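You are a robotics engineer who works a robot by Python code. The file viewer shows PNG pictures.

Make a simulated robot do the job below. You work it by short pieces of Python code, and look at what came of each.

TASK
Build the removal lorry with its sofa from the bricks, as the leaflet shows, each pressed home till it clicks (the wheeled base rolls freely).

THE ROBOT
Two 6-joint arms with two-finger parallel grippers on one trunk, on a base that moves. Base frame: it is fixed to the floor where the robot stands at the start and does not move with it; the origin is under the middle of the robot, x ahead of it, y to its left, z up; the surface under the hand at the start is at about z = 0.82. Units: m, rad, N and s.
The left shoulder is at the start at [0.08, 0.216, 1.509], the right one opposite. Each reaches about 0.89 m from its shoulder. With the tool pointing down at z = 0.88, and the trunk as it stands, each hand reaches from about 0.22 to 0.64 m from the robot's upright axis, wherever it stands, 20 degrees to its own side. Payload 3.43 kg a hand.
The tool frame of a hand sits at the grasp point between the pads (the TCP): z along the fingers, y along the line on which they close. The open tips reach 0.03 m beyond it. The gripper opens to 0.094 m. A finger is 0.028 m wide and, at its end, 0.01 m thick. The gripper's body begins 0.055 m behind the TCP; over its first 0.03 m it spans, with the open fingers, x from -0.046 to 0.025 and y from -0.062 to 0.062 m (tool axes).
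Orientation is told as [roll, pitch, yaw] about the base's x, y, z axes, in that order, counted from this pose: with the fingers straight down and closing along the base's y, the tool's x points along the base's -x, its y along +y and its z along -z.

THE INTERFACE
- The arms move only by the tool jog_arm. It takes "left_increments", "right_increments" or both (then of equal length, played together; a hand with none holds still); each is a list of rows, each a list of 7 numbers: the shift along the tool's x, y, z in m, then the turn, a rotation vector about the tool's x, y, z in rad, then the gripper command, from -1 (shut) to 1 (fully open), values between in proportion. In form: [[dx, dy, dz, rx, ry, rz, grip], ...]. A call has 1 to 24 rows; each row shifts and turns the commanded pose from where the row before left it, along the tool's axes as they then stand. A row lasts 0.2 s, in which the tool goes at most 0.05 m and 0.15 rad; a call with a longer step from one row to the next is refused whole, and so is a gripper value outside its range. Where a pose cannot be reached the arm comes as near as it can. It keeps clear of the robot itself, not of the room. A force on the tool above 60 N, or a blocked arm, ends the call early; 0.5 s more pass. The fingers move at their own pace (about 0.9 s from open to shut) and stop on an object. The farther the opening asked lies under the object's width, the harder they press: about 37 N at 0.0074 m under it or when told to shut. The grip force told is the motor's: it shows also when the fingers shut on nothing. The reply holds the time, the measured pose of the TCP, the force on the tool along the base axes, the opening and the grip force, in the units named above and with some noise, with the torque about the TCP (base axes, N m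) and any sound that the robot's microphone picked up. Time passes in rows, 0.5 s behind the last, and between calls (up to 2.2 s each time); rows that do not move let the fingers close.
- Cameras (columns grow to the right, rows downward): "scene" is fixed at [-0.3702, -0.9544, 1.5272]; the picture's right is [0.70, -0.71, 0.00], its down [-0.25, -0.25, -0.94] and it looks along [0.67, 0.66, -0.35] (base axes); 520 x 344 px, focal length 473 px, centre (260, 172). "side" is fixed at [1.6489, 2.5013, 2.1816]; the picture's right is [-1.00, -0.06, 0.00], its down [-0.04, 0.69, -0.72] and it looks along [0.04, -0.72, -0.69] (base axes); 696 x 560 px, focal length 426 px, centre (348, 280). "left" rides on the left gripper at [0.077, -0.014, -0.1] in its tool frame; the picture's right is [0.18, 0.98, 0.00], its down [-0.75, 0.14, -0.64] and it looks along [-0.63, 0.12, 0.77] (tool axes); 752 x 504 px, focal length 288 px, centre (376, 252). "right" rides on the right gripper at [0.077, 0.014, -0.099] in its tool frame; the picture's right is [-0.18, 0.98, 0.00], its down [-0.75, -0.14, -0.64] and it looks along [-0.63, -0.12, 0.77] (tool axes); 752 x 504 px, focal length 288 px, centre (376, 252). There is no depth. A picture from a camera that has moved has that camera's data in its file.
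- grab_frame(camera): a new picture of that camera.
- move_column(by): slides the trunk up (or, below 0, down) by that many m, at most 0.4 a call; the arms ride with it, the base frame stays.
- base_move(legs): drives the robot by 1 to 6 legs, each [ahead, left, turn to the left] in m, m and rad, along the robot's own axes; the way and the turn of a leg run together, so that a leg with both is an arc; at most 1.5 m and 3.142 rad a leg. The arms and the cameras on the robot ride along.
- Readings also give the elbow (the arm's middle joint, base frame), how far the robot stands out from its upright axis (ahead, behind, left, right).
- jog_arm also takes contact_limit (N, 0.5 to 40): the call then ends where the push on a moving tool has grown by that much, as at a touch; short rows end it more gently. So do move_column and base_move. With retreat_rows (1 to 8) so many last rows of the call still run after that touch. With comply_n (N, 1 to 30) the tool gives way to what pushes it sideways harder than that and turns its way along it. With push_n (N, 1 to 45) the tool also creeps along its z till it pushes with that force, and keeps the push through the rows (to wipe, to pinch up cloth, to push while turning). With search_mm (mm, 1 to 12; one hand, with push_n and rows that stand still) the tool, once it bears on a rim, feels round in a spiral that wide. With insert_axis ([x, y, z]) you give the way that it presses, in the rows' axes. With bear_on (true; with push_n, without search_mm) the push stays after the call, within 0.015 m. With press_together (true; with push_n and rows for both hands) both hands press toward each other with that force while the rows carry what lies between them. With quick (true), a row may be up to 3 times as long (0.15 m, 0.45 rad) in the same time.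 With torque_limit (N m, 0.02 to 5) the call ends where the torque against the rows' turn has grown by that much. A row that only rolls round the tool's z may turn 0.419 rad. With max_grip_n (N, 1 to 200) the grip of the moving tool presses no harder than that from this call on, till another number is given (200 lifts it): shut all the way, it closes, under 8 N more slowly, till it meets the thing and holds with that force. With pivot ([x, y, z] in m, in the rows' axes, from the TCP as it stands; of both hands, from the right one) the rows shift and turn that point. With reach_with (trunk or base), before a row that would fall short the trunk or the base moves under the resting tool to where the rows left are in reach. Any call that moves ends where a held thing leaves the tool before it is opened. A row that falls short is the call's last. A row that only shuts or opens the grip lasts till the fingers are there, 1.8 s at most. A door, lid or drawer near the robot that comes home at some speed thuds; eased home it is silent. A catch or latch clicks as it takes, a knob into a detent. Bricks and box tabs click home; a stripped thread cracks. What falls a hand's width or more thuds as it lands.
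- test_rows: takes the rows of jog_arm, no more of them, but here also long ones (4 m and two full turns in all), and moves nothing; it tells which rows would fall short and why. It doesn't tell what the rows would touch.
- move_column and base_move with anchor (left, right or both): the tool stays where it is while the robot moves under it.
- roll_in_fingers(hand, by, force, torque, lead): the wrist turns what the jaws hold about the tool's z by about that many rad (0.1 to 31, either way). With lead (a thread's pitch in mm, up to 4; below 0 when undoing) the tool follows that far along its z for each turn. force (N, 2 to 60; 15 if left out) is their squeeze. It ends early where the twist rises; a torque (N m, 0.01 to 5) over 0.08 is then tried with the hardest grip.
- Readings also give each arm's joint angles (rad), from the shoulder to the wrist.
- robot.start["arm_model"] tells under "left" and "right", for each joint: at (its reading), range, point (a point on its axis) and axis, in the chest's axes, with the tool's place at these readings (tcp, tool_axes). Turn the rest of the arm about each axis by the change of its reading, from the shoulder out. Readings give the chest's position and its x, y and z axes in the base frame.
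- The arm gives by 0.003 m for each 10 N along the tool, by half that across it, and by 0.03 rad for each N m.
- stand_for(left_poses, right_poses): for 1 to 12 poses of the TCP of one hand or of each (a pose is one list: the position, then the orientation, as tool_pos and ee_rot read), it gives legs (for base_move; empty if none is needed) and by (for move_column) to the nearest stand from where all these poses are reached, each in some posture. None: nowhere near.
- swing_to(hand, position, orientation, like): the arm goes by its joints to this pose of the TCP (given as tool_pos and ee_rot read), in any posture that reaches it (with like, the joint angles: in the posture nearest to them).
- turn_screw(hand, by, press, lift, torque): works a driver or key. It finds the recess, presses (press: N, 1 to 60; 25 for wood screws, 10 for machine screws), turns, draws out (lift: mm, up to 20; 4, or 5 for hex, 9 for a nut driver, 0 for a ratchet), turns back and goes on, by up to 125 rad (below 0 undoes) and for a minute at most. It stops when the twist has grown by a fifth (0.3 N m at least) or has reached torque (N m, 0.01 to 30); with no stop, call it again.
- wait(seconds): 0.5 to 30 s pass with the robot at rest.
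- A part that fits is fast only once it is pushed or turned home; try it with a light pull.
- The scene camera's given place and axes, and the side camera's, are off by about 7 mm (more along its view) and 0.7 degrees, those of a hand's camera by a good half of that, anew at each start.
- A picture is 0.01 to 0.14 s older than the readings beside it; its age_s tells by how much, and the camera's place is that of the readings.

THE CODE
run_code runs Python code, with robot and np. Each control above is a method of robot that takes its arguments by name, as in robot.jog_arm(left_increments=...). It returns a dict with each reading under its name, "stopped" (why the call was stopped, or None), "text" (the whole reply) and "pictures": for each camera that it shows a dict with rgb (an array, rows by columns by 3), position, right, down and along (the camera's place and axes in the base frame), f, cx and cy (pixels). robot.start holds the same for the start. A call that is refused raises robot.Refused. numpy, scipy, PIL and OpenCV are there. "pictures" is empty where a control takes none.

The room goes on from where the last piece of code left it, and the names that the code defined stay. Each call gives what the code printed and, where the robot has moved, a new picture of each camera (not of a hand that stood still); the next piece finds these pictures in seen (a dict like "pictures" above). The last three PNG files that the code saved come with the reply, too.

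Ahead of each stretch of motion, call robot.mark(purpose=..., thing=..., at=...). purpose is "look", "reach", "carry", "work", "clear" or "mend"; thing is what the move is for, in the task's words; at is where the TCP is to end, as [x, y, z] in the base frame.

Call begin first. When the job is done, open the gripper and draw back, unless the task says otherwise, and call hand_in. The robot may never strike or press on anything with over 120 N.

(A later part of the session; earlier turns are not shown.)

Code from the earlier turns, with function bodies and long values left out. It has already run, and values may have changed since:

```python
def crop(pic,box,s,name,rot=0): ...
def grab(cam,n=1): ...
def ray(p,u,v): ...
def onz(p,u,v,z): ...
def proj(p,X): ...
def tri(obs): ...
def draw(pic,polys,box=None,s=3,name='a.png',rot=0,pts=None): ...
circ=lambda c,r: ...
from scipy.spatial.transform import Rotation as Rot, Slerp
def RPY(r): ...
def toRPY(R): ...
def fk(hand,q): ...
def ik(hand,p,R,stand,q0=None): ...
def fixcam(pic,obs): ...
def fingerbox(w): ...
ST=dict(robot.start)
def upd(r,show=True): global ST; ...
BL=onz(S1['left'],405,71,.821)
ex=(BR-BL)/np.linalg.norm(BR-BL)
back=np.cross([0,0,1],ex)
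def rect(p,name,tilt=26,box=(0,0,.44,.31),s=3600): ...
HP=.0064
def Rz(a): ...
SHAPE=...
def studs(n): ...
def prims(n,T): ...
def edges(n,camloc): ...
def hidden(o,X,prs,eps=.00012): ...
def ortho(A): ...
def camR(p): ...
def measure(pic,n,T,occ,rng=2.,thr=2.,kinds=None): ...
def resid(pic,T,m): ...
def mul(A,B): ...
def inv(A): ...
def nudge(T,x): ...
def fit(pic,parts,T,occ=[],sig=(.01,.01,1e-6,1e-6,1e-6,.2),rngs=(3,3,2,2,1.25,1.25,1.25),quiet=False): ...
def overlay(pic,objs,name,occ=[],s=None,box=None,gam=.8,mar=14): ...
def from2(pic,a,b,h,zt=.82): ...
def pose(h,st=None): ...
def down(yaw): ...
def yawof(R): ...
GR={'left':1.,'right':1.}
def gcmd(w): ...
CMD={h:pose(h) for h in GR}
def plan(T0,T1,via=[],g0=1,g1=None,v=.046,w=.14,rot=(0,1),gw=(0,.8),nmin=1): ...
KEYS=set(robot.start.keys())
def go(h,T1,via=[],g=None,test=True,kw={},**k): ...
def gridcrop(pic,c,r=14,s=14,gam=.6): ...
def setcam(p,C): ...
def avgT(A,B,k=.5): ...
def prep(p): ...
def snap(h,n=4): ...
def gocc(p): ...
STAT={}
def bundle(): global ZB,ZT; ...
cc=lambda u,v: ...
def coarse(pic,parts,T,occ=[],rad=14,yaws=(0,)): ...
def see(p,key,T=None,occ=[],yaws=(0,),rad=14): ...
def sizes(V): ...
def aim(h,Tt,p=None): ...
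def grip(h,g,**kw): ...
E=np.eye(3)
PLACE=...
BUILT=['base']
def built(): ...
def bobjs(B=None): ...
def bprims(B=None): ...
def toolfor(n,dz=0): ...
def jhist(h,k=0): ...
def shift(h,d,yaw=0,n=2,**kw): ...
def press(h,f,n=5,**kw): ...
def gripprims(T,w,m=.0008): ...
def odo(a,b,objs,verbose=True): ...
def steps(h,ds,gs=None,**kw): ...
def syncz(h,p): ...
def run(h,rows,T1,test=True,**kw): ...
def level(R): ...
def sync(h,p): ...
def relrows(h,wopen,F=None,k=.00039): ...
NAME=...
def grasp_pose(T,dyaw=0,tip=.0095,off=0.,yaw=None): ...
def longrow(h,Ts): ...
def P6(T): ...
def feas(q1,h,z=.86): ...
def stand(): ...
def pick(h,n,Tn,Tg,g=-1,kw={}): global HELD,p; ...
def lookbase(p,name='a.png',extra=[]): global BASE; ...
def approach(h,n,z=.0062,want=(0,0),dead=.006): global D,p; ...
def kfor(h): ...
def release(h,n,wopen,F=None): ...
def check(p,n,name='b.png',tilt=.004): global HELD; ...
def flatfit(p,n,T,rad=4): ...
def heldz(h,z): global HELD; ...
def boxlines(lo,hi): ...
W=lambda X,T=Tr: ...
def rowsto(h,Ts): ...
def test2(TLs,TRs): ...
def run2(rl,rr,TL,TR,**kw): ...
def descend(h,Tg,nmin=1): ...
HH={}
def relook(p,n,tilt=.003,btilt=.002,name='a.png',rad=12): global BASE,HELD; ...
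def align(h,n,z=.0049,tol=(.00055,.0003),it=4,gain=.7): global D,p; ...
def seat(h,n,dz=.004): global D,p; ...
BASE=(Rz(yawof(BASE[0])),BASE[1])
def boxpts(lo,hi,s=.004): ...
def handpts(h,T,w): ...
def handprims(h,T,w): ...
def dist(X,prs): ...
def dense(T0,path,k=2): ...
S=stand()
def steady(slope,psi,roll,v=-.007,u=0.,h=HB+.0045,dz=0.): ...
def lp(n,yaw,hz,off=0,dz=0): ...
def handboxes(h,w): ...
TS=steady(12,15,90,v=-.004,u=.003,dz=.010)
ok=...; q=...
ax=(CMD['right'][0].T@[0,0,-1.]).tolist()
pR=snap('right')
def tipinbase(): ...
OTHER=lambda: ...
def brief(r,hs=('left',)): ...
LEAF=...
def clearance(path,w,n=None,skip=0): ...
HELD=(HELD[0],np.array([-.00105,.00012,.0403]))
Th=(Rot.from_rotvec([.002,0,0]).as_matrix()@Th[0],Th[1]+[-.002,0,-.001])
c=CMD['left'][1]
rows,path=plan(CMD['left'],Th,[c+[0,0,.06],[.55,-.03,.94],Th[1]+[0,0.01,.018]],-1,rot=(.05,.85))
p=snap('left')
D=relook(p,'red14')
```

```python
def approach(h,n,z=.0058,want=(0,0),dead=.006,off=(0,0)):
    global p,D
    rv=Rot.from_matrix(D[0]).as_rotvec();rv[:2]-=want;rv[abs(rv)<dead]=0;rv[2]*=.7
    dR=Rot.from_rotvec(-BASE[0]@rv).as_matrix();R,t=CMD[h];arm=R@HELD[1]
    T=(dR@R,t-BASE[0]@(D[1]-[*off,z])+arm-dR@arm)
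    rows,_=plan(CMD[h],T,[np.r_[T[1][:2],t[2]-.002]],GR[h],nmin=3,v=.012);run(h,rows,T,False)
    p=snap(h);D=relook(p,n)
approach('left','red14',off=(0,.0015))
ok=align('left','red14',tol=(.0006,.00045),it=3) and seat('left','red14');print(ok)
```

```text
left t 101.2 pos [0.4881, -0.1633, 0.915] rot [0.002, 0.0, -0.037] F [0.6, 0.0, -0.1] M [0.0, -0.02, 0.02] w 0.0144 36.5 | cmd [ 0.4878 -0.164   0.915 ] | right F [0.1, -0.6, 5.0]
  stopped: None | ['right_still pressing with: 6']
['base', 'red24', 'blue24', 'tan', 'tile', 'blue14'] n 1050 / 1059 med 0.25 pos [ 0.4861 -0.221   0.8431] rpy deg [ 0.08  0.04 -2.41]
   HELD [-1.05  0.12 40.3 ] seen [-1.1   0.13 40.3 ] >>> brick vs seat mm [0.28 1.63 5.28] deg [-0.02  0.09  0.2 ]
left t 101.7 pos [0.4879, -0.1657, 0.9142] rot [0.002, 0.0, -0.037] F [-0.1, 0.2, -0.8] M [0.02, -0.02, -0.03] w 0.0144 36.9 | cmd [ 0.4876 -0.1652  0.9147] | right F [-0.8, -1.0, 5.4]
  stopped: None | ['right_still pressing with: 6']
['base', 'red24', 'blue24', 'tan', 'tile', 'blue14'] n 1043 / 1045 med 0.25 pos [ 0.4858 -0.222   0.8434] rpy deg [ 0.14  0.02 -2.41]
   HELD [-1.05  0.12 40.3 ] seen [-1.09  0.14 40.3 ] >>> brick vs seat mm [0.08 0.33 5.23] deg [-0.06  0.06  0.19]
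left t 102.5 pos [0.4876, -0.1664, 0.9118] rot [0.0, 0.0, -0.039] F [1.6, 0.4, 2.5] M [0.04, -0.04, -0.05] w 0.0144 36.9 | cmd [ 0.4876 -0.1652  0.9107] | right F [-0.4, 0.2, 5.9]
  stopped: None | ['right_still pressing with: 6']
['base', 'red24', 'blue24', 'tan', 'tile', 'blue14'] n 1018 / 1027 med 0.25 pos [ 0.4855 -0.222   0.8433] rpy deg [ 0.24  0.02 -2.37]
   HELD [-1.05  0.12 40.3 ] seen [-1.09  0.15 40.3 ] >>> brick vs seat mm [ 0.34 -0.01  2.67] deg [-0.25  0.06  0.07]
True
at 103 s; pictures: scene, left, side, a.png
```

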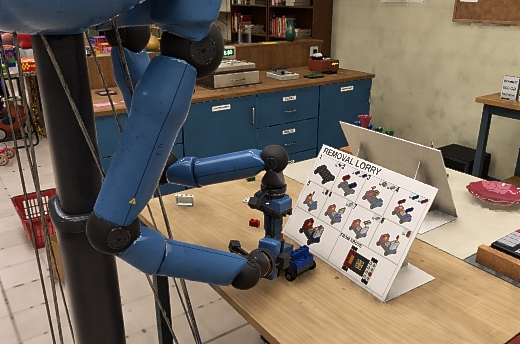

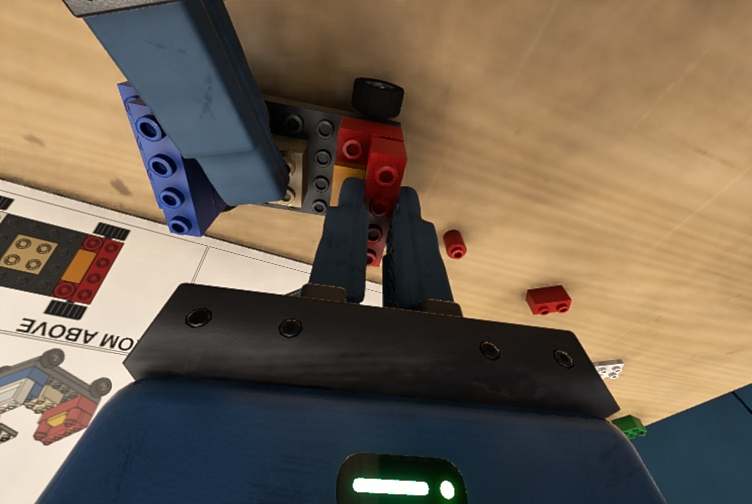

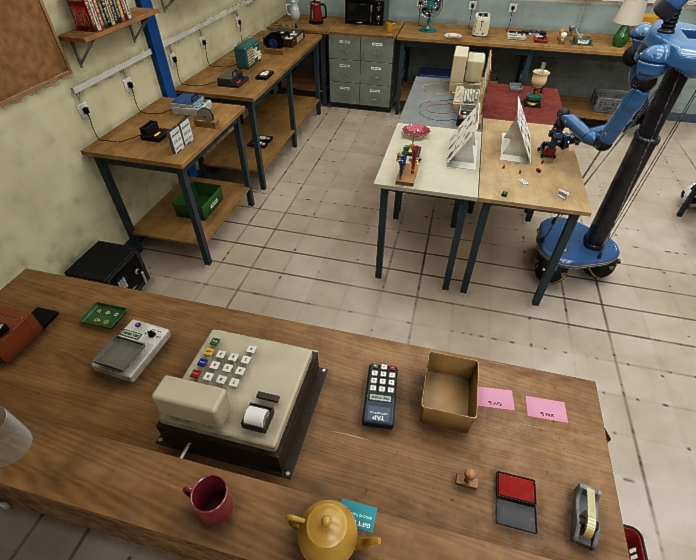

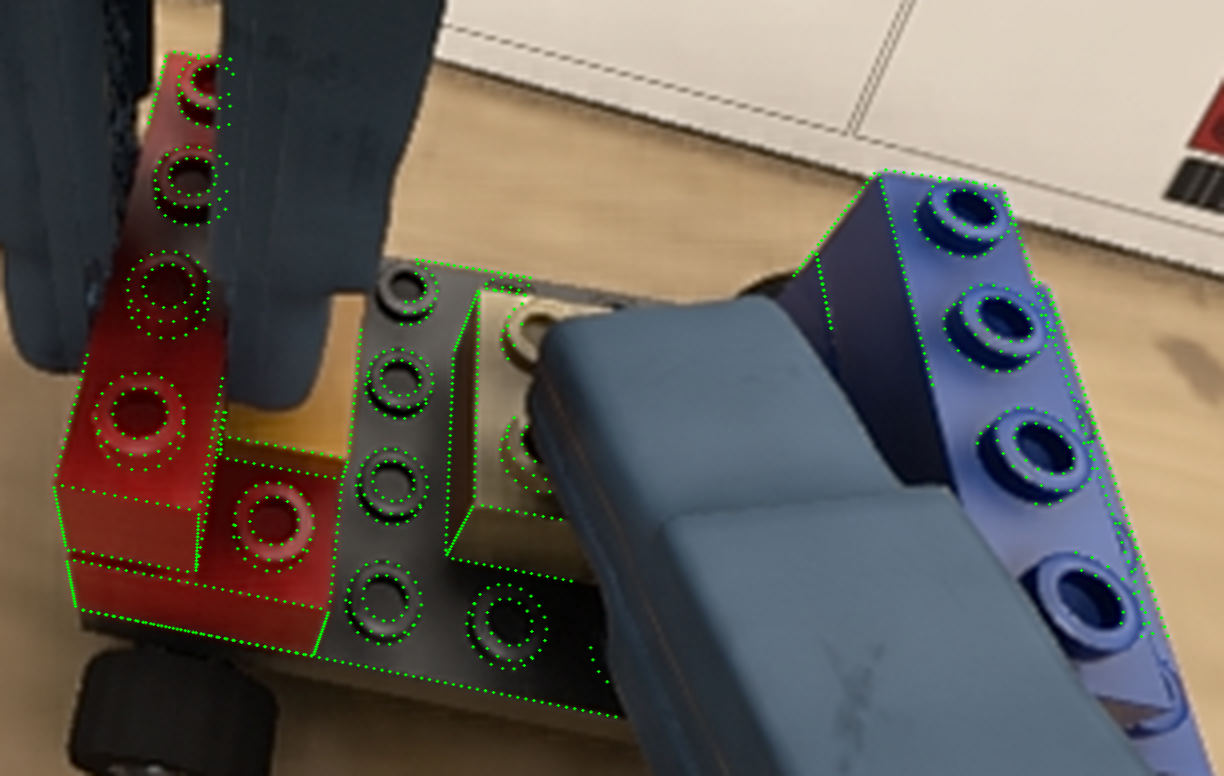

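```python
def side(name='b.png',box=(190,0,460,230),s=5):
    global pR
    pR=snap('right');q=dict(pR);q['rgb']=(255*(pR['rgb']/255.)**.7).astype(np.uint8);crop(q,box,s,name,90);print('right tip',tipinbase())
press('left',21,7);p=snap('left');D=relook(p,'red14',btilt=.02);side()
```

```text
left t 104.2 pos [0.4881, -0.1668, 0.9077] rot [0.0, -0.002, -0.04] F [-2.6, 1.2, 19.9] M [0.11, 0.1, -0.05] w 0.0144 37.3 | cmd [ 0.4876 -0.1652  0.9077] | right F [1.7, -1.3, 4.6]
  stopped: None | ['left_mean force: [-0.64, 1.8, 16.83]', 'right_mean force: [0.36, -1.95, 5.79]', 'right_still pressing with: 6', 'heard: click']
['base', 'red24', 'blue24', 'tan', 'tile', 'blue14'] n 1007 / 1017 med 0.25 pos [ 0.4865 -0.2221  0.8425] rpy deg [ 0.22  0.01 -2.45]
   HELD [-1.05  0.12 40.3 ] seen [-1.13  0.15 40.3 ] >>> brick vs seat mm [ 0.37 -0.01 -0.7 ] deg [-0.21 -0.06  0.03]
right tip [-1.8 -2.4 26.2]
at 104 s; pictures: scene, left, side, a.png, b.png
```

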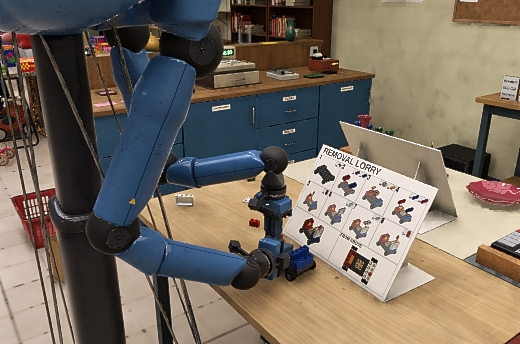

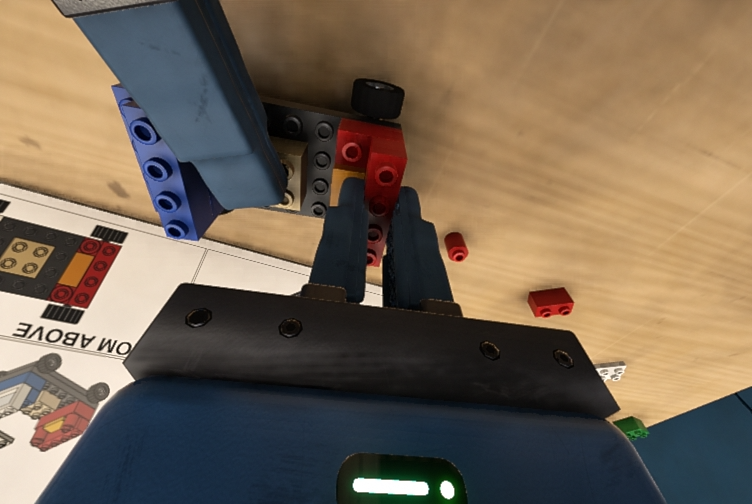

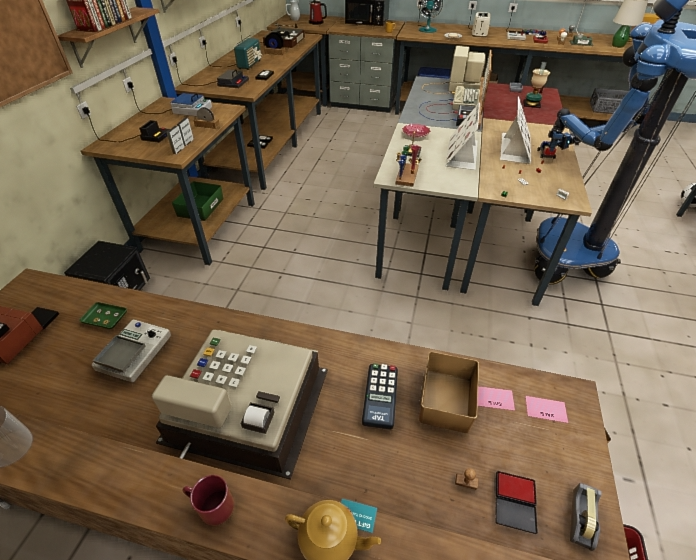

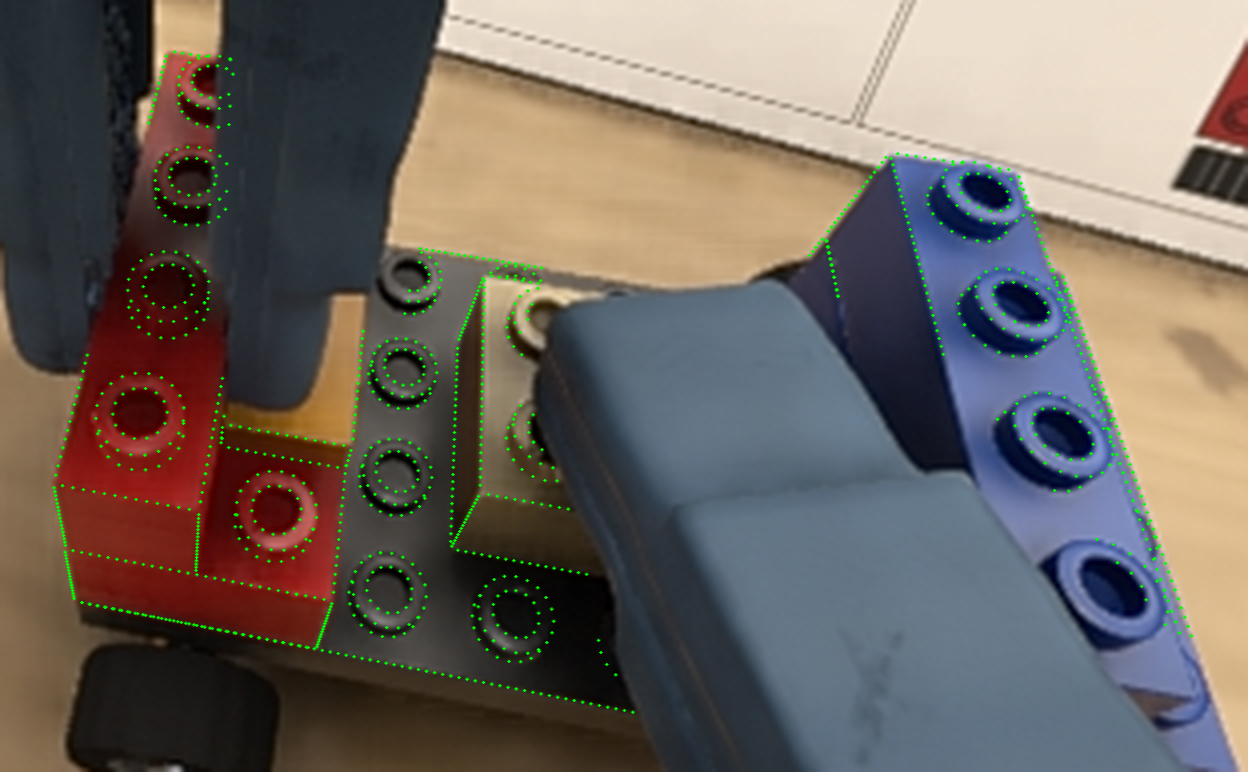

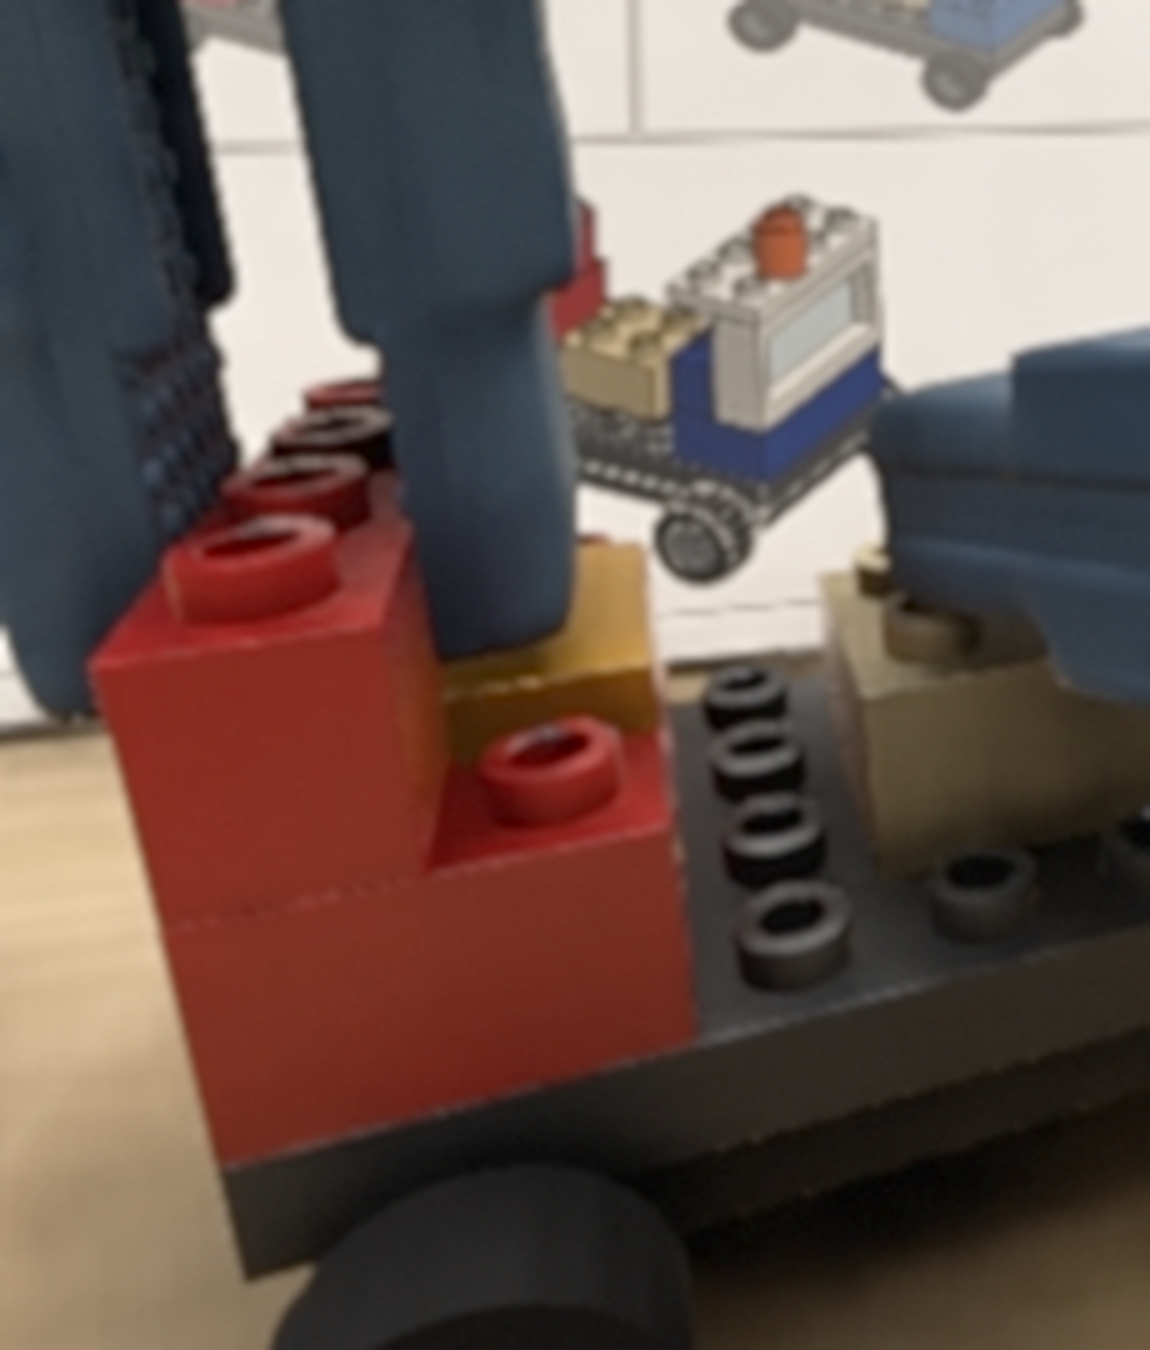

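```python
BUILT.append('red14');PLACE['r1a'],PLACE['r1b']=PLACE['r1b'],PLACE['r1a']
release('left','red14',.03)
p=snap('left');sync('left',p);lookbase(p,None,OTHER());yb=yawof(BASE[0])
Tg=grasp_pose(STAT['r1a'],tip=.0113,off=.0085,yaw=yb-np.pi/2);Th=(Tg[0],Tg[1]+[0,0,.024])
c=CMD['left'][1];rows,path=plan(CMD['left'],Th,[c+[0,0,.04],Th[1]+[0,0,.055]],GR['left'],gcmd(.034),rot=(.19,.97),gw=(.2,1))
cl=clearance(path,.032);assert (cl>2.5).all()
robot.mark(purpose='reach',thing=NAME['r1a'],at=Tg[1].tolist())
run('left',rows,Th)
p=snap('left');sync('left',p);Tn=see(p,'r1a');Tn=flatfit(p,'r1a',Tn);overlay(p,[('r1a',Tn)],'a.png',gocc(p),mar=40)
```

```text
left t 105.3 pos [0.4885, -0.1637, 0.9093] rot [0.002, -0.002, -0.04] F [-0.1, 0.0, -0.6] M [-0.03, 0.0, -0.04] w 0.0304 0.1 | cmd [ 0.4881 -0.1668  0.9077] | right F [-0.2, 0.2, 5.9]
  stopped: None | ['right_still pressing with: 6']
['base', 'red24', 'blue24', 'tan', 'tile', 'blue14', 'red14'] n 1442 / 1463 med 0.25 pos [ 0.486  -0.2208  0.8448] rpy deg [ 0.12  0.   -2.44]
clearance cart/right/loose/leaflet [ 6.3 18.3 15.5 44. ] at [ 0  0 27 27] of 28
left t 108.5 pos [0.5442, -0.1047, 0.8814] rot [0.0, 0.003, -1.609] F [0.6, -0.5, -0.7] M [0.01, -0.04, -0.01] w 0.0343 0.0 | cmd [ 0.5446 -0.1031  0.8826] | right F [-1.4, 0.4, 6.7]
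  stopped: None | ['right_still pressing with: 6']
['r1a'] n 151 / 152 med 0.19 pos [ 0.545  -0.0954  0.8178] rpy deg [ 0.   -0.   -1.73]
['r1a'] n 150 / 152 med 0.22 pos [ 0.545  -0.0954  0.8179] rpy deg [ 0.   -0.   10.15]
at 109 s; pictures: scene, left, side, a.png
```

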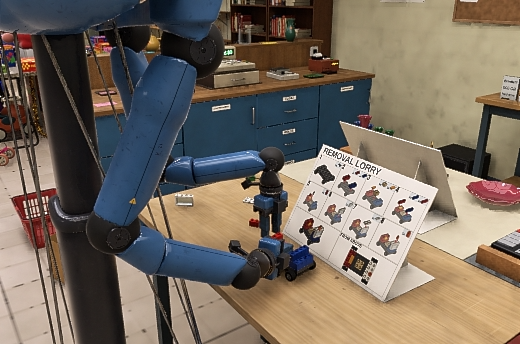

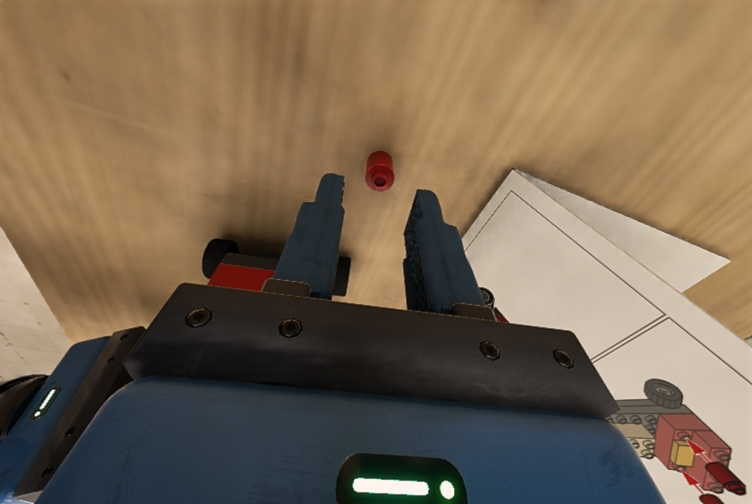

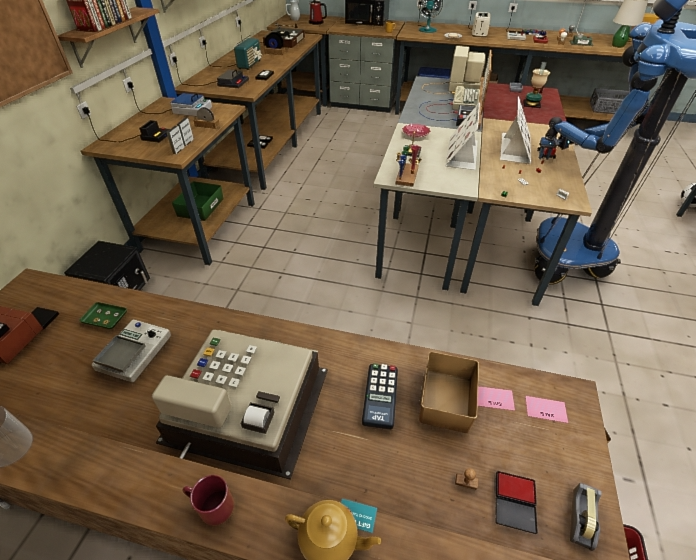

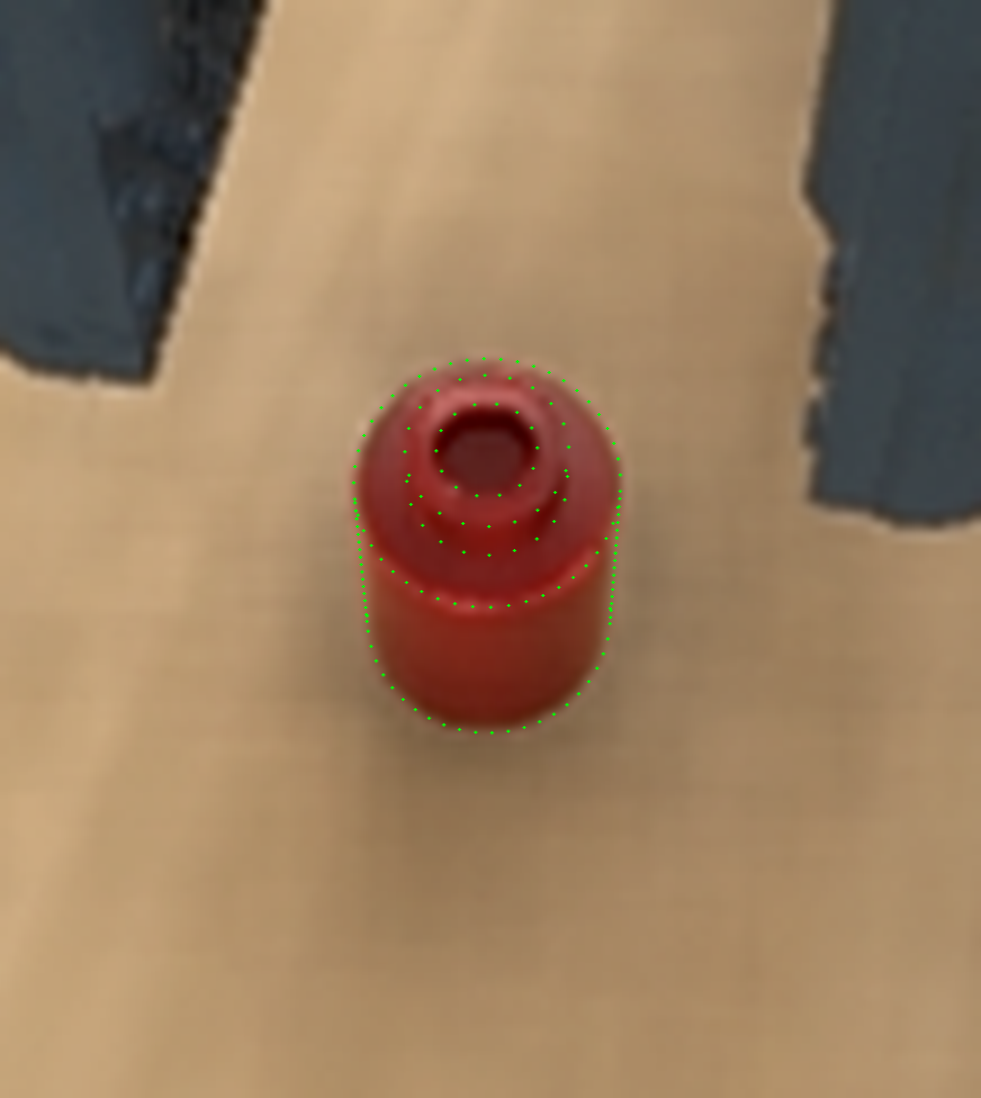

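```python
def pickround(n,Tn,yaw,off,tip,lim):
    global p,HELD
    rows,T=descend('left',grasp_pose(Tn,tip=tip,off=off,yaw=yaw),3);run('left',rows,T)
    for i in range(3):
        p=snap('left');T2=flatfit(p,n,Tn);L=mul(inv(p['T']),T2);print('in tool',L[1]*1000);z0=L[1][2]
        e=L[1]-[off,0,tip+.0294];assert np.linalg.norm(e)<.006
        if (np.abs(e)<lim).all(): break
        steps('left',[-p['T'][0]@e*-.8,[0,0,0]])
    grip('left',-1);p=snap('left');sync('left',p);T2=flatfit(p,n,mul(p['T'],(L[0],L[1]*[1,0,1])),3);T2=(Rz(toRPY(p['T'][0])[2]),T2[1])
    HELD=mul(inv(p['T']),T2);heldz('left',(z0+HELD[1][2])/2-.0003);print('HELD',HELD[1]*1000);overlay(p,[(n,T2)],'c.png',gocc(p),mar=30)
def look2(n,name='b.png'):
    "the held brick against its seat, as the steadying hand's camera sees it"
    global pR
    pR=snap('right');oc=gocc(pR)+gripprims(p['T'],p['w'],.0015);Tn=mul(p['T'],HELD)
    B,_=fit(pR,built(),coarse(pR,built(),BASE,oc+prims(n,Tn),6),oc+prims(n,Tn),(.002,.002,.002,.004,.004,.004),(3,2,2,1.5,1.5),quiet=True)
    C=mul(B,inv(BASE));oc=gocc(pR)+gripprims(mul(C,p['T']),p['w'],.001);Tn=mul(C,Tn)
    Tn,M=fit(pR,n,Tn,oc+bprims(B),(1e-6,.002,.002,1e-6,1e-6,1e-6),(3,3,2,2,1.5,1.5),quiet=True)
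    D2=mul(inv(mul(B,PLACE[n])),Tn);print('   side view: brick vs seat mm',(D2[1]*1000).round(2),len(M[n]['P']))
    o=np.array(pR['position']);P,_,K=edges(n,Tn[0].T@(o-Tn[1]));X=P@Tn[0].T+Tn[1];A=proj(pR,X[~hidden(o,X,oc+bprims(B)+prims(n,Tn))]);c=A.mean(0)
    q=dict(pR);q['rgb']=(255*(pR['rgb']/255.)**.7).astype(np.uint8);draw(q,[],(c[0]-80,max(0,c[1]-70),c[0]+50,c[1]+70),7,name,90,[(A,(0,255,0))]);return D2
pickround('r1a',Tn,yb-np.pi/2,.0085,.0113,(.0015,.003,.001))
HELD=(HELD[0]@Rz(np.pi/2),HELD[1]);HZ=None
Th=toolfor('r1a',.020);Th=(Th[0],Th[1]+[.001,-.005,0])
c=CMD['left'][1];rows,path=plan(CMD['left'],Th,[c+[0,0,.085],Th[1]+[0,.0,.026]],-1,v=.035)
cl=clearance(path,.015,'r1a');print(np.array([q[1] for q in path]));assert (cl>2.5).all()
robot.mark(purpose='carry',thing=NAME['r1a'],at=toolfor('r1a')[1].tolist())
run('left',rows,Th)
p=snap('left');sync('left',p);D=relook(p,'r1a');D2=look2('r1a')
```

```text
left t 109.4 pos [0.5456, -0.1045, 0.8593] rot [0.001, 0.003, -1.617] F [0.1, 0.2, 0.0] M [0.0, 0.02, 0.02] w 0.0343 0.0 | cmd [ 0.5446 -0.1038  0.8586] | right F [-0.1, -0.4, 6.4]
  stopped: None | ['right_still pressing with: 6']
['r1a'] n 151 / 152 med 0.36 pos [ 0.5455 -0.0956  0.8179] rpy deg [ 0.   -0.   -0.03]
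in tool [ 8.4685 -0.105  41.2961]
left t 110.4 pos [0.5453, -0.1045, 0.8594] rot [0.001, 0.003, -1.617] F [0.6, 0.1, 0.2] M [-0.01, -0.02, 0.01] w 0.0143 36.5 | cmd [ 0.5446 -0.1038  0.8586] | right F [0.6, 0.4, 6.6]
  stopped: None | ['left_mean force: [-0.14, 0.07, -0.12]', 'right_mean force: [-0.61, 0.02, 5.96]', 'right_still pressing with: 6']
['r1a'] n 101 / 103 med 0.32 pos [ 0.5456 -0.0954  0.8179] rpy deg [ -0.02  -0.02 -10.77]
HELD [ 8.8046  0.1657 41.0583]
clearance cart/right/loose/leaflet [ 5.2  6.3 97.1 43.9] at [13 13  0  0] of 14
[[ 0.5448 -0.1045  0.8742]
 [ 0.5435 -0.108   0.9021]
 [ 0.5392 -0.1201  0.9324]
 [ 0.53   -0.1457  0.9501]
 [ 0.5189 -0.1767  0.9514]
 [ 0.5128 -0.1936  0.941 ]
 [ 0.512  -0.1957  0.9315]]
left t 112.3 pos [0.5122, -0.1963, 0.933] rot [0.001, 0.003, -1.617] F [-0.4, 0.1, -0.5] M [0.01, -0.02, 0.0] w 0.0143 37.0 | cmd [ 0.512  -0.1957  0.9315] | right F [-0.7, 0.5, 6.1]
  stopped: None | ['right_still pressing with: 6']
['base', 'red24', 'blue24', 'tan', 'tile', 'blue14', 'red14'] n 1089 / 1165 med 0.25 pos [ 0.4861 -0.2227  0.8436] rpy deg [-0.01 -0.06 -2.58]
   HELD [ 8.8   0.17 41.06] seen [ 8.6   0.15 41.06] >>> brick vs seat mm [ 1.27 -3.84 22.78] deg [ 0.01  0.03 -0.07]
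   side view: brick vs seat mm [ 1.26 -3.65 23.05] 51
at 112 s; pictures: scene, left, side, c.png, a.png, b.png
```

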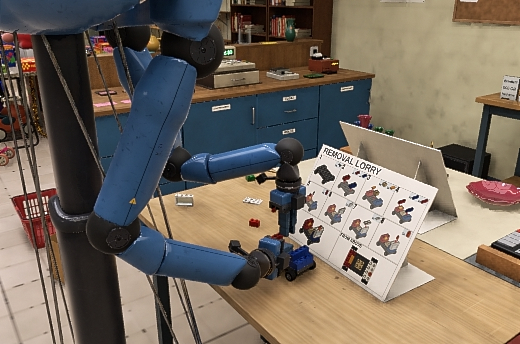

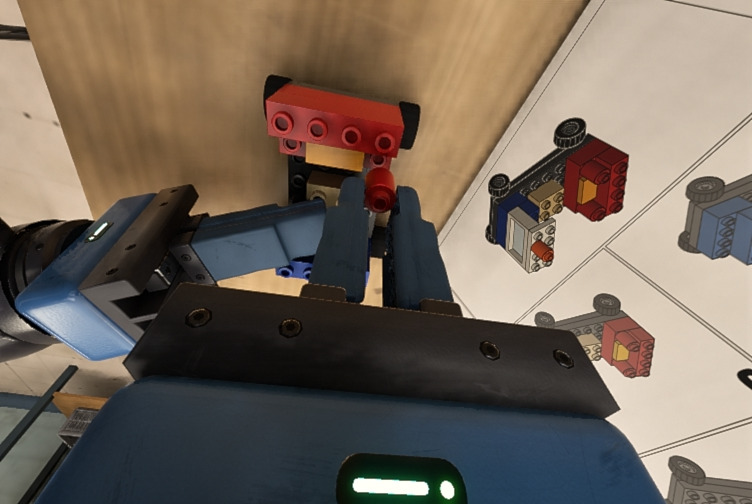

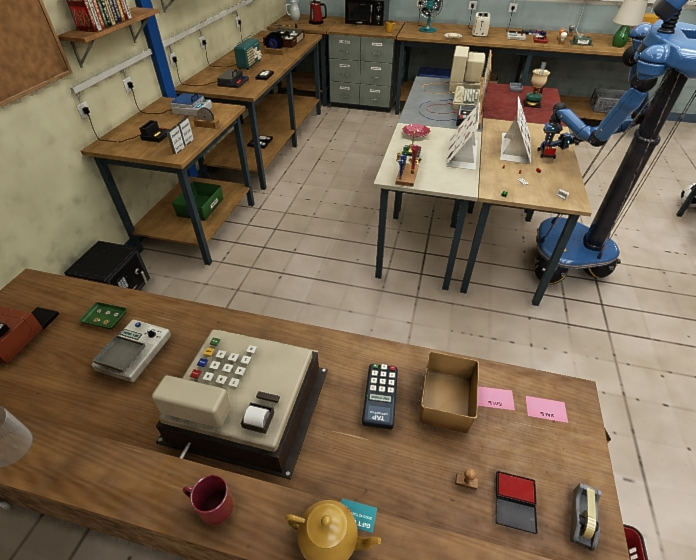

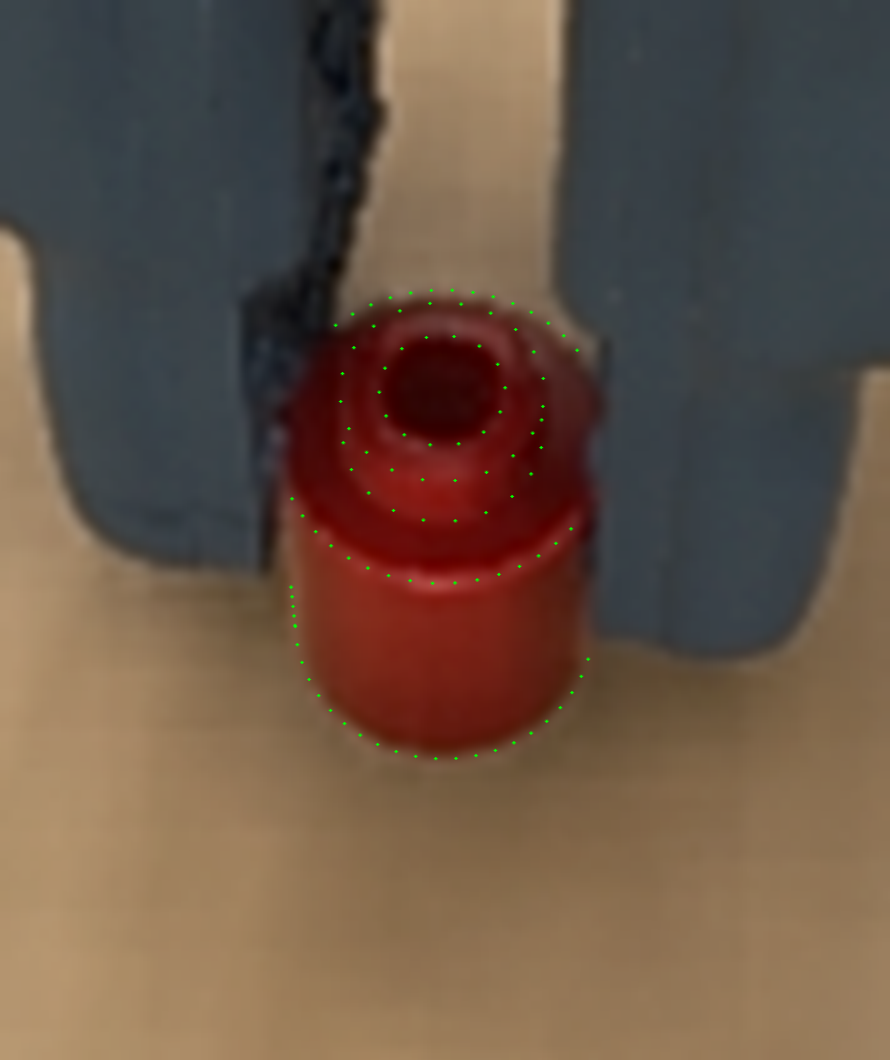

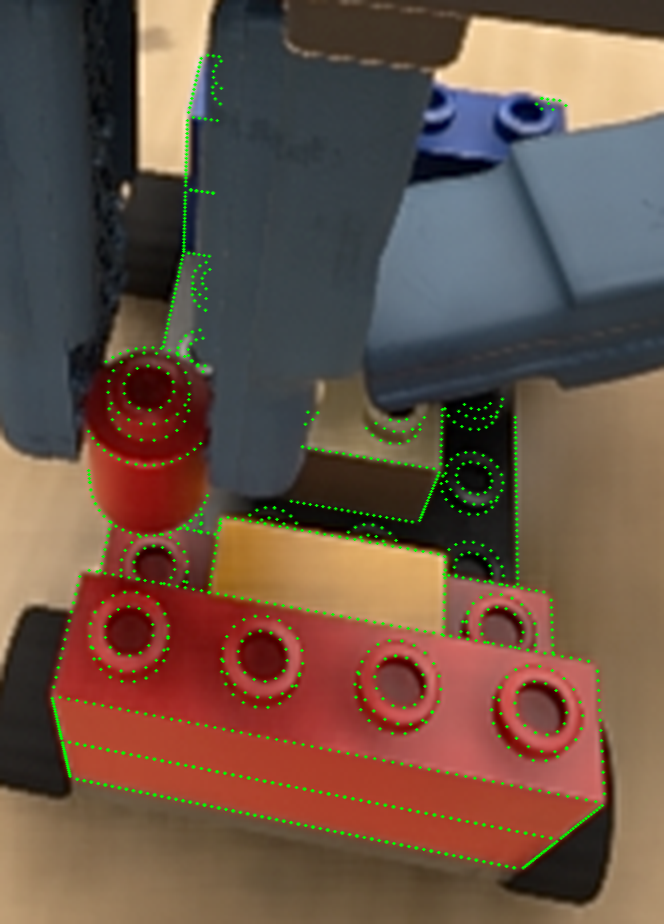

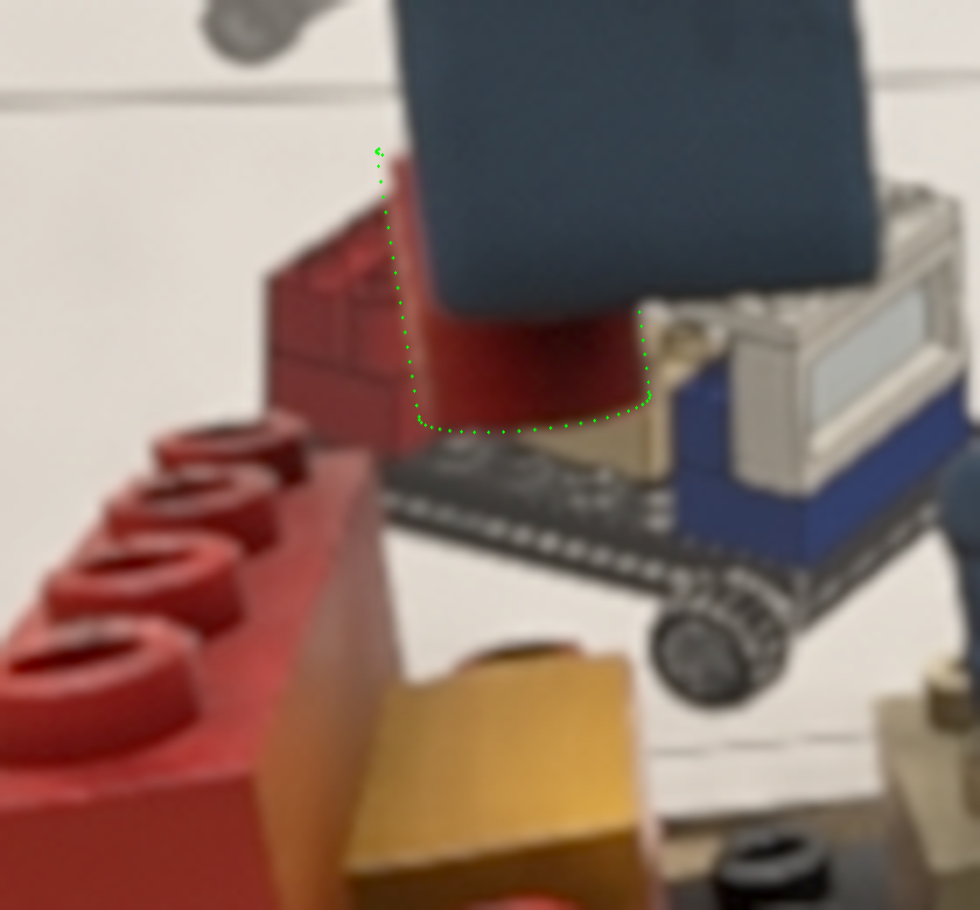

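```python
approach('left','r1a',off=(.0008,-.001))
ok=align('left','r1a',tol=(.0005,.00045),it=3);D2=look2('r1a')
if ok: print(seat('left','r1a'));D2=look2('r1a')
```

```text
left t 113.7 pos [0.5121, -0.1926, 0.9147] rot [0.001, 0.003, -1.617] F [-0.7, 0.8, -0.1] M [-0.01, 0.01, 0.02] w 0.0143 37.2 | cmd [ 0.512  -0.1938  0.916 ] | right F [-1.1, 1.5, 6.5]
  stopped: None | ['right_still pressing with: 6']
['base', 'red24', 'blue24', 'tan', 'tile', 'blue14', 'red14'] n 990 / 1070 med 0.25 pos [ 0.4857 -0.2219  0.8434] rpy deg [-0.02 -0.04 -2.52]
   HELD [ 8.8   0.17 41.06] seen [ 9.06 -0.06 41.06] >>> brick vs seat mm [ 1.29 -0.59  4.62] deg [ 0.05  0.06 -0.11]
left t 114.5 pos [0.5105, -0.1929, 0.9143] rot [0.003, 0.002, -1.609] F [0.9, 0.0, -0.4] M [-0.01, -0.02, 0.0] w 0.0143 37.1 | cmd [ 0.5111 -0.1933  0.9163] | right F [-1.4, -1.4, 6.8]
  stopped: None | ['right_still pressing with: 6']
['base', 'red24', 'blue24', 'tan', 'tile', 'blue14', 'red14'] n 985 / 1076 med 0.25 pos [ 0.4858 -0.2227  0.8429] rpy deg [-0.07 -0.02 -2.59]
   HELD [ 8.8   0.17 41.06] seen [ 9.05 -0.01 41.06] >>> brick vs seat mm [-0.46 -0.27  4.53] deg [ 0.01 -0.1   0.43]
   side view: brick vs seat mm [-0.44 -0.67  5.29] 19
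left t 115.1 pos [0.5115, -0.1925, 0.9117] rot [0.003, 0.004, -1.609] F [0.0, 1.2, 4.2] M [0.11, -0.02, -0.02] w 0.0143 36.2 | cmd [ 0.5111 -0.1933  0.9123] | right F [-1.2, -1.0, 6.9]
  stopped: None | ['right_still pressing with: 6']
['base', 'red24', 'blue24', 'tan', 'tile', 'blue14', 'red14'] n 987 / 1070 med 0.25 pos [ 0.4857 -0.2227  0.8434] rpy deg [-0.04 -0.01 -2.64]
   HELD [ 8.8   0.17 41.06] seen [ 8.97  0.35 41.06] >>> brick vs seat mm [-0.05  0.06  1.73] deg [ 0.14 -0.13  0.47]
True
   side view: brick vs seat mm [-0.04 -0.2   1.28] 22
at 115 s; pictures: scene, left, side, a.png, b.png
```

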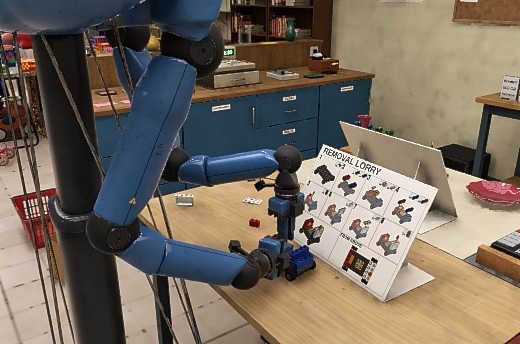

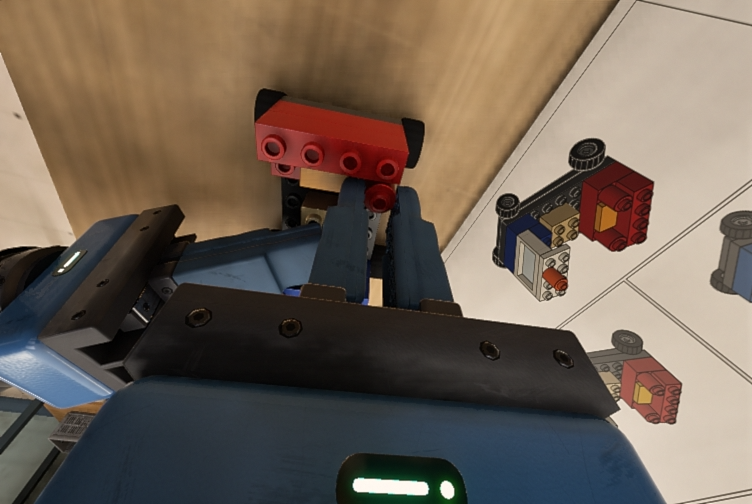

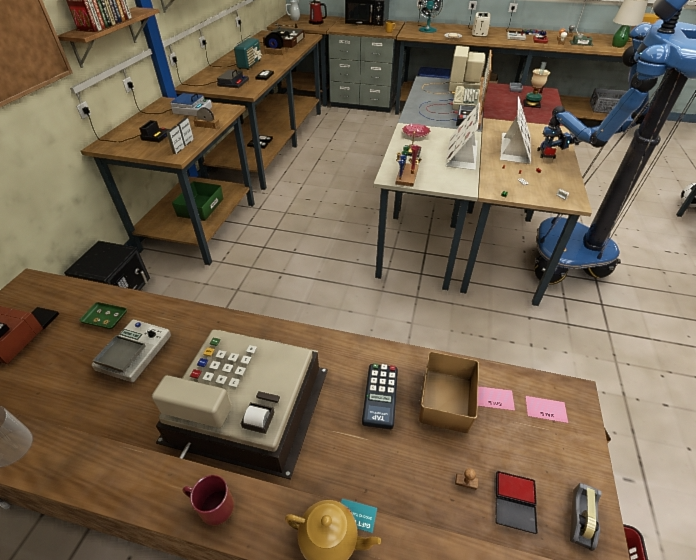

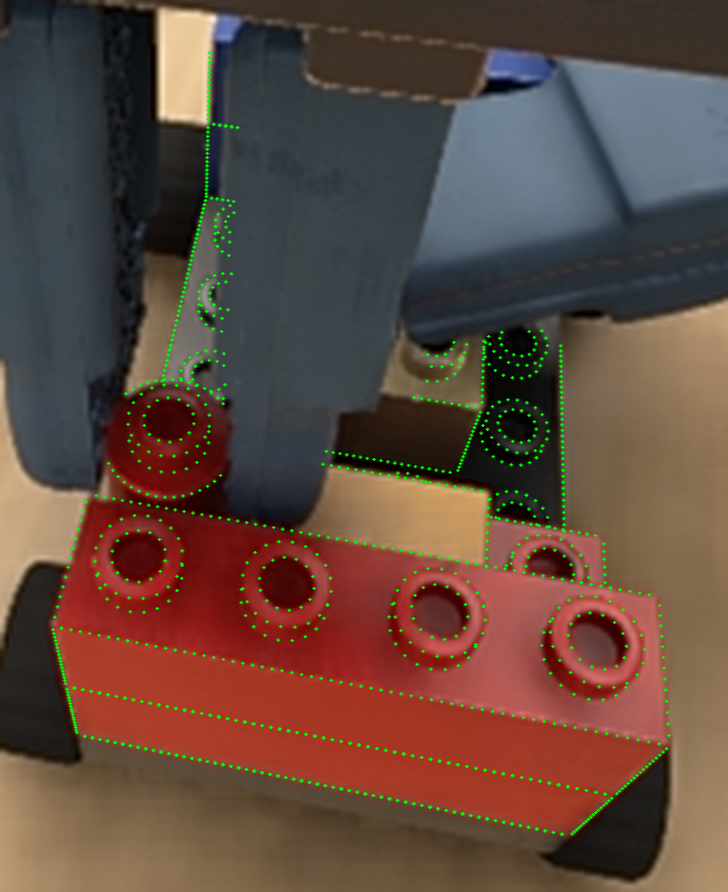

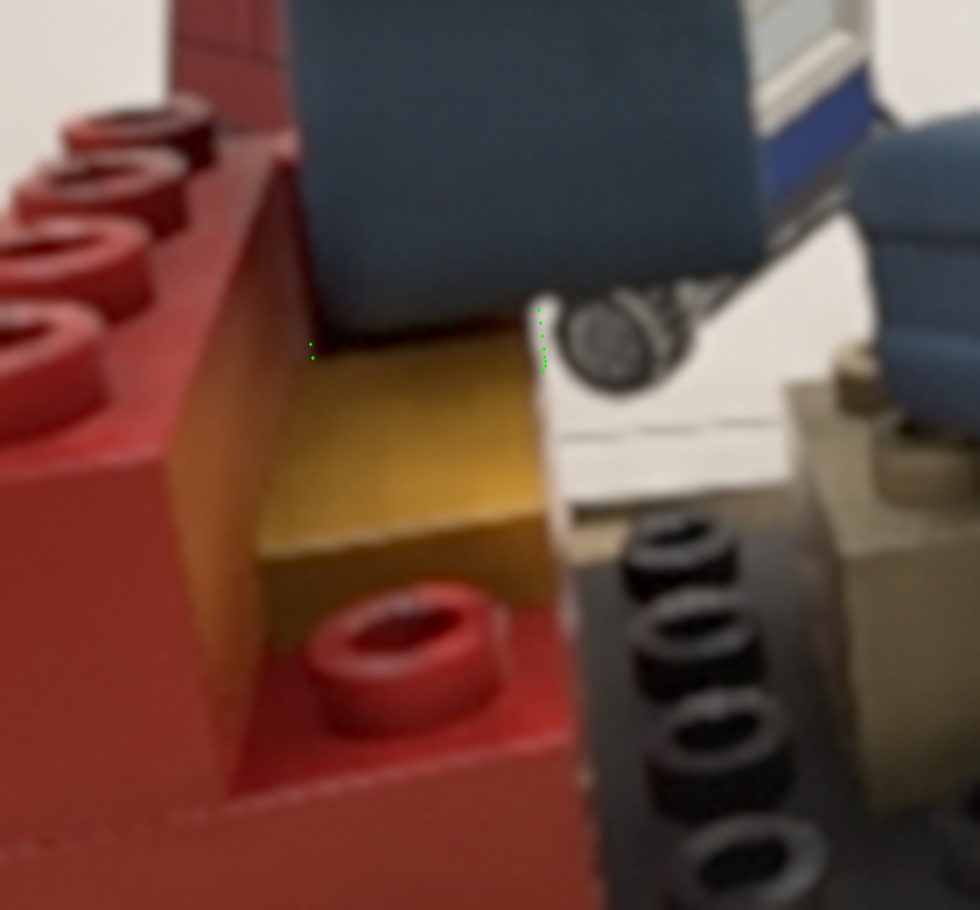

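```python
r=press('left',10,5);p=snap('left');D=relook(p,'r1a',btilt=.02)
if 'click' in r['text']:
    BUILT.append('r1a');release('left','r1a',.026)
    p=snap('left');sync('left',p);lookbase(p,'b.png',OTHER());yb=yawof(BASE[0])
    Tg=grasp_pose(STAT['r1b'],tip=.0113,off=.008,yaw=yb-np.pi/2);Th=(Tg[0],Tg[1]+[0,0,.024])
    c=CMD['left'][1];rows,path=plan(CMD['left'],Th,[c+[0,-.001,.02],c+[0,-.001,.035],c+[0.01,.06,.035],[.58,.02,.93],Th[1]+[0,0,.03]],GR['left'],gcmd(.034),gw=(.1,1))
    cl=clearance(path,.028);print(np.array([q[1] for q in path]));assert cl[0]>1 and (cl[1:]>2.5).all()
    robot.mark(purpose='reach',thing=NAME['r1b'],at=Tg[1].tolist())
    run('left',rows,Th)
    p=snap('left');sync('left',p);Tn=see(p,'r1b');Tn=flatfit(p,'r1b',Tn);overlay(p,[('r1b',Tn)],'a.png',gocc(p),mar=40);side('c.png')
```

```text
left t 116.3 pos [0.5112, -0.1929, 0.9103] rot [0.003, 0.004, -1.609] F [0.5, 1.8, 9.0] M [0.13, 0.03, 0.03] w 0.0143 37.3 | cmd [ 0.5111 -0.1933  0.9103] | right F [-0.5, -1.6, 5.5]
  stopped: None | ['left_mean force: [0.18, 1.49, 7.61]', 'right_mean force: [-0.03, -1.61, 5.41]', 'right_still pressing with: 6', 'heard: click']
['base', 'red24', 'blue24', 'tan', 'tile', 'blue14', 'red14'] n 984 / 1071 med 0.24 pos [ 0.4859 -0.2233  0.8435] rpy deg [-0.06 -0.04 -2.64]
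   HELD [ 8.8   0.17 41.06] seen [ 8.95  0.36 41.06] >>> brick vs seat mm [-0.06  0.04  0.22] deg [ 0.11 -0.08  0.47]
left t 117.4 pos [0.5109, -0.1927, 0.9103] rot [0.005, 0.004, -1.609] F [0.2, 0.9, 0.0] M [0.0, -0.01, -0.01] w 0.0262 0.0 | cmd [ 0.5112 -0.1929  0.9103] | right F [-1.3, -0.3, 6.2]
  stopped: None | ['right_still pressing with: 6']
['base', 'red24', 'blue24', 'tan', 'tile', 'blue14', 'red14', 'r1a'] n 1272 / 1325 med 0.25 pos [ 0.486  -0.2228  0.8434] rpy deg [-0.04 -0.04 -2.58]
clearance cart/right/loose/leaflet [ 3.4  1.7 14.1 68.7] at [ 0  0 21 14] of 22
[[ 0.5106 -0.194   0.9296]
 [ 0.5148 -0.1688  0.9452]
 [ 0.525  -0.1271  0.9438]
 [ 0.539  -0.0865  0.9405]
 [ 0.5545 -0.0466  0.9366]
 [ 0.5769 -0.0104  0.932 ]
 [ 0.6101  0.0159  0.9266]
 [ 0.651   0.027   0.9211]
 [ 0.6925  0.0311  0.9112]
 [ 0.7145  0.0332  0.8949]
 [ 0.7179  0.0336  0.8826]]
Traceback (most recent call last):
  File "code73", line 8, in <module>
    cl=clearance(path,.028);print(np.array([q[1] for q in path]));assert cl[0]>1 and (cl[1:]>2.5).all()
                                                                         ^^^^^^^^^^^^^^^^^^^^^^^^^^^^^^
AssertionError
at 117 s; pictures: scene, left, side, a.png, b.png
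```

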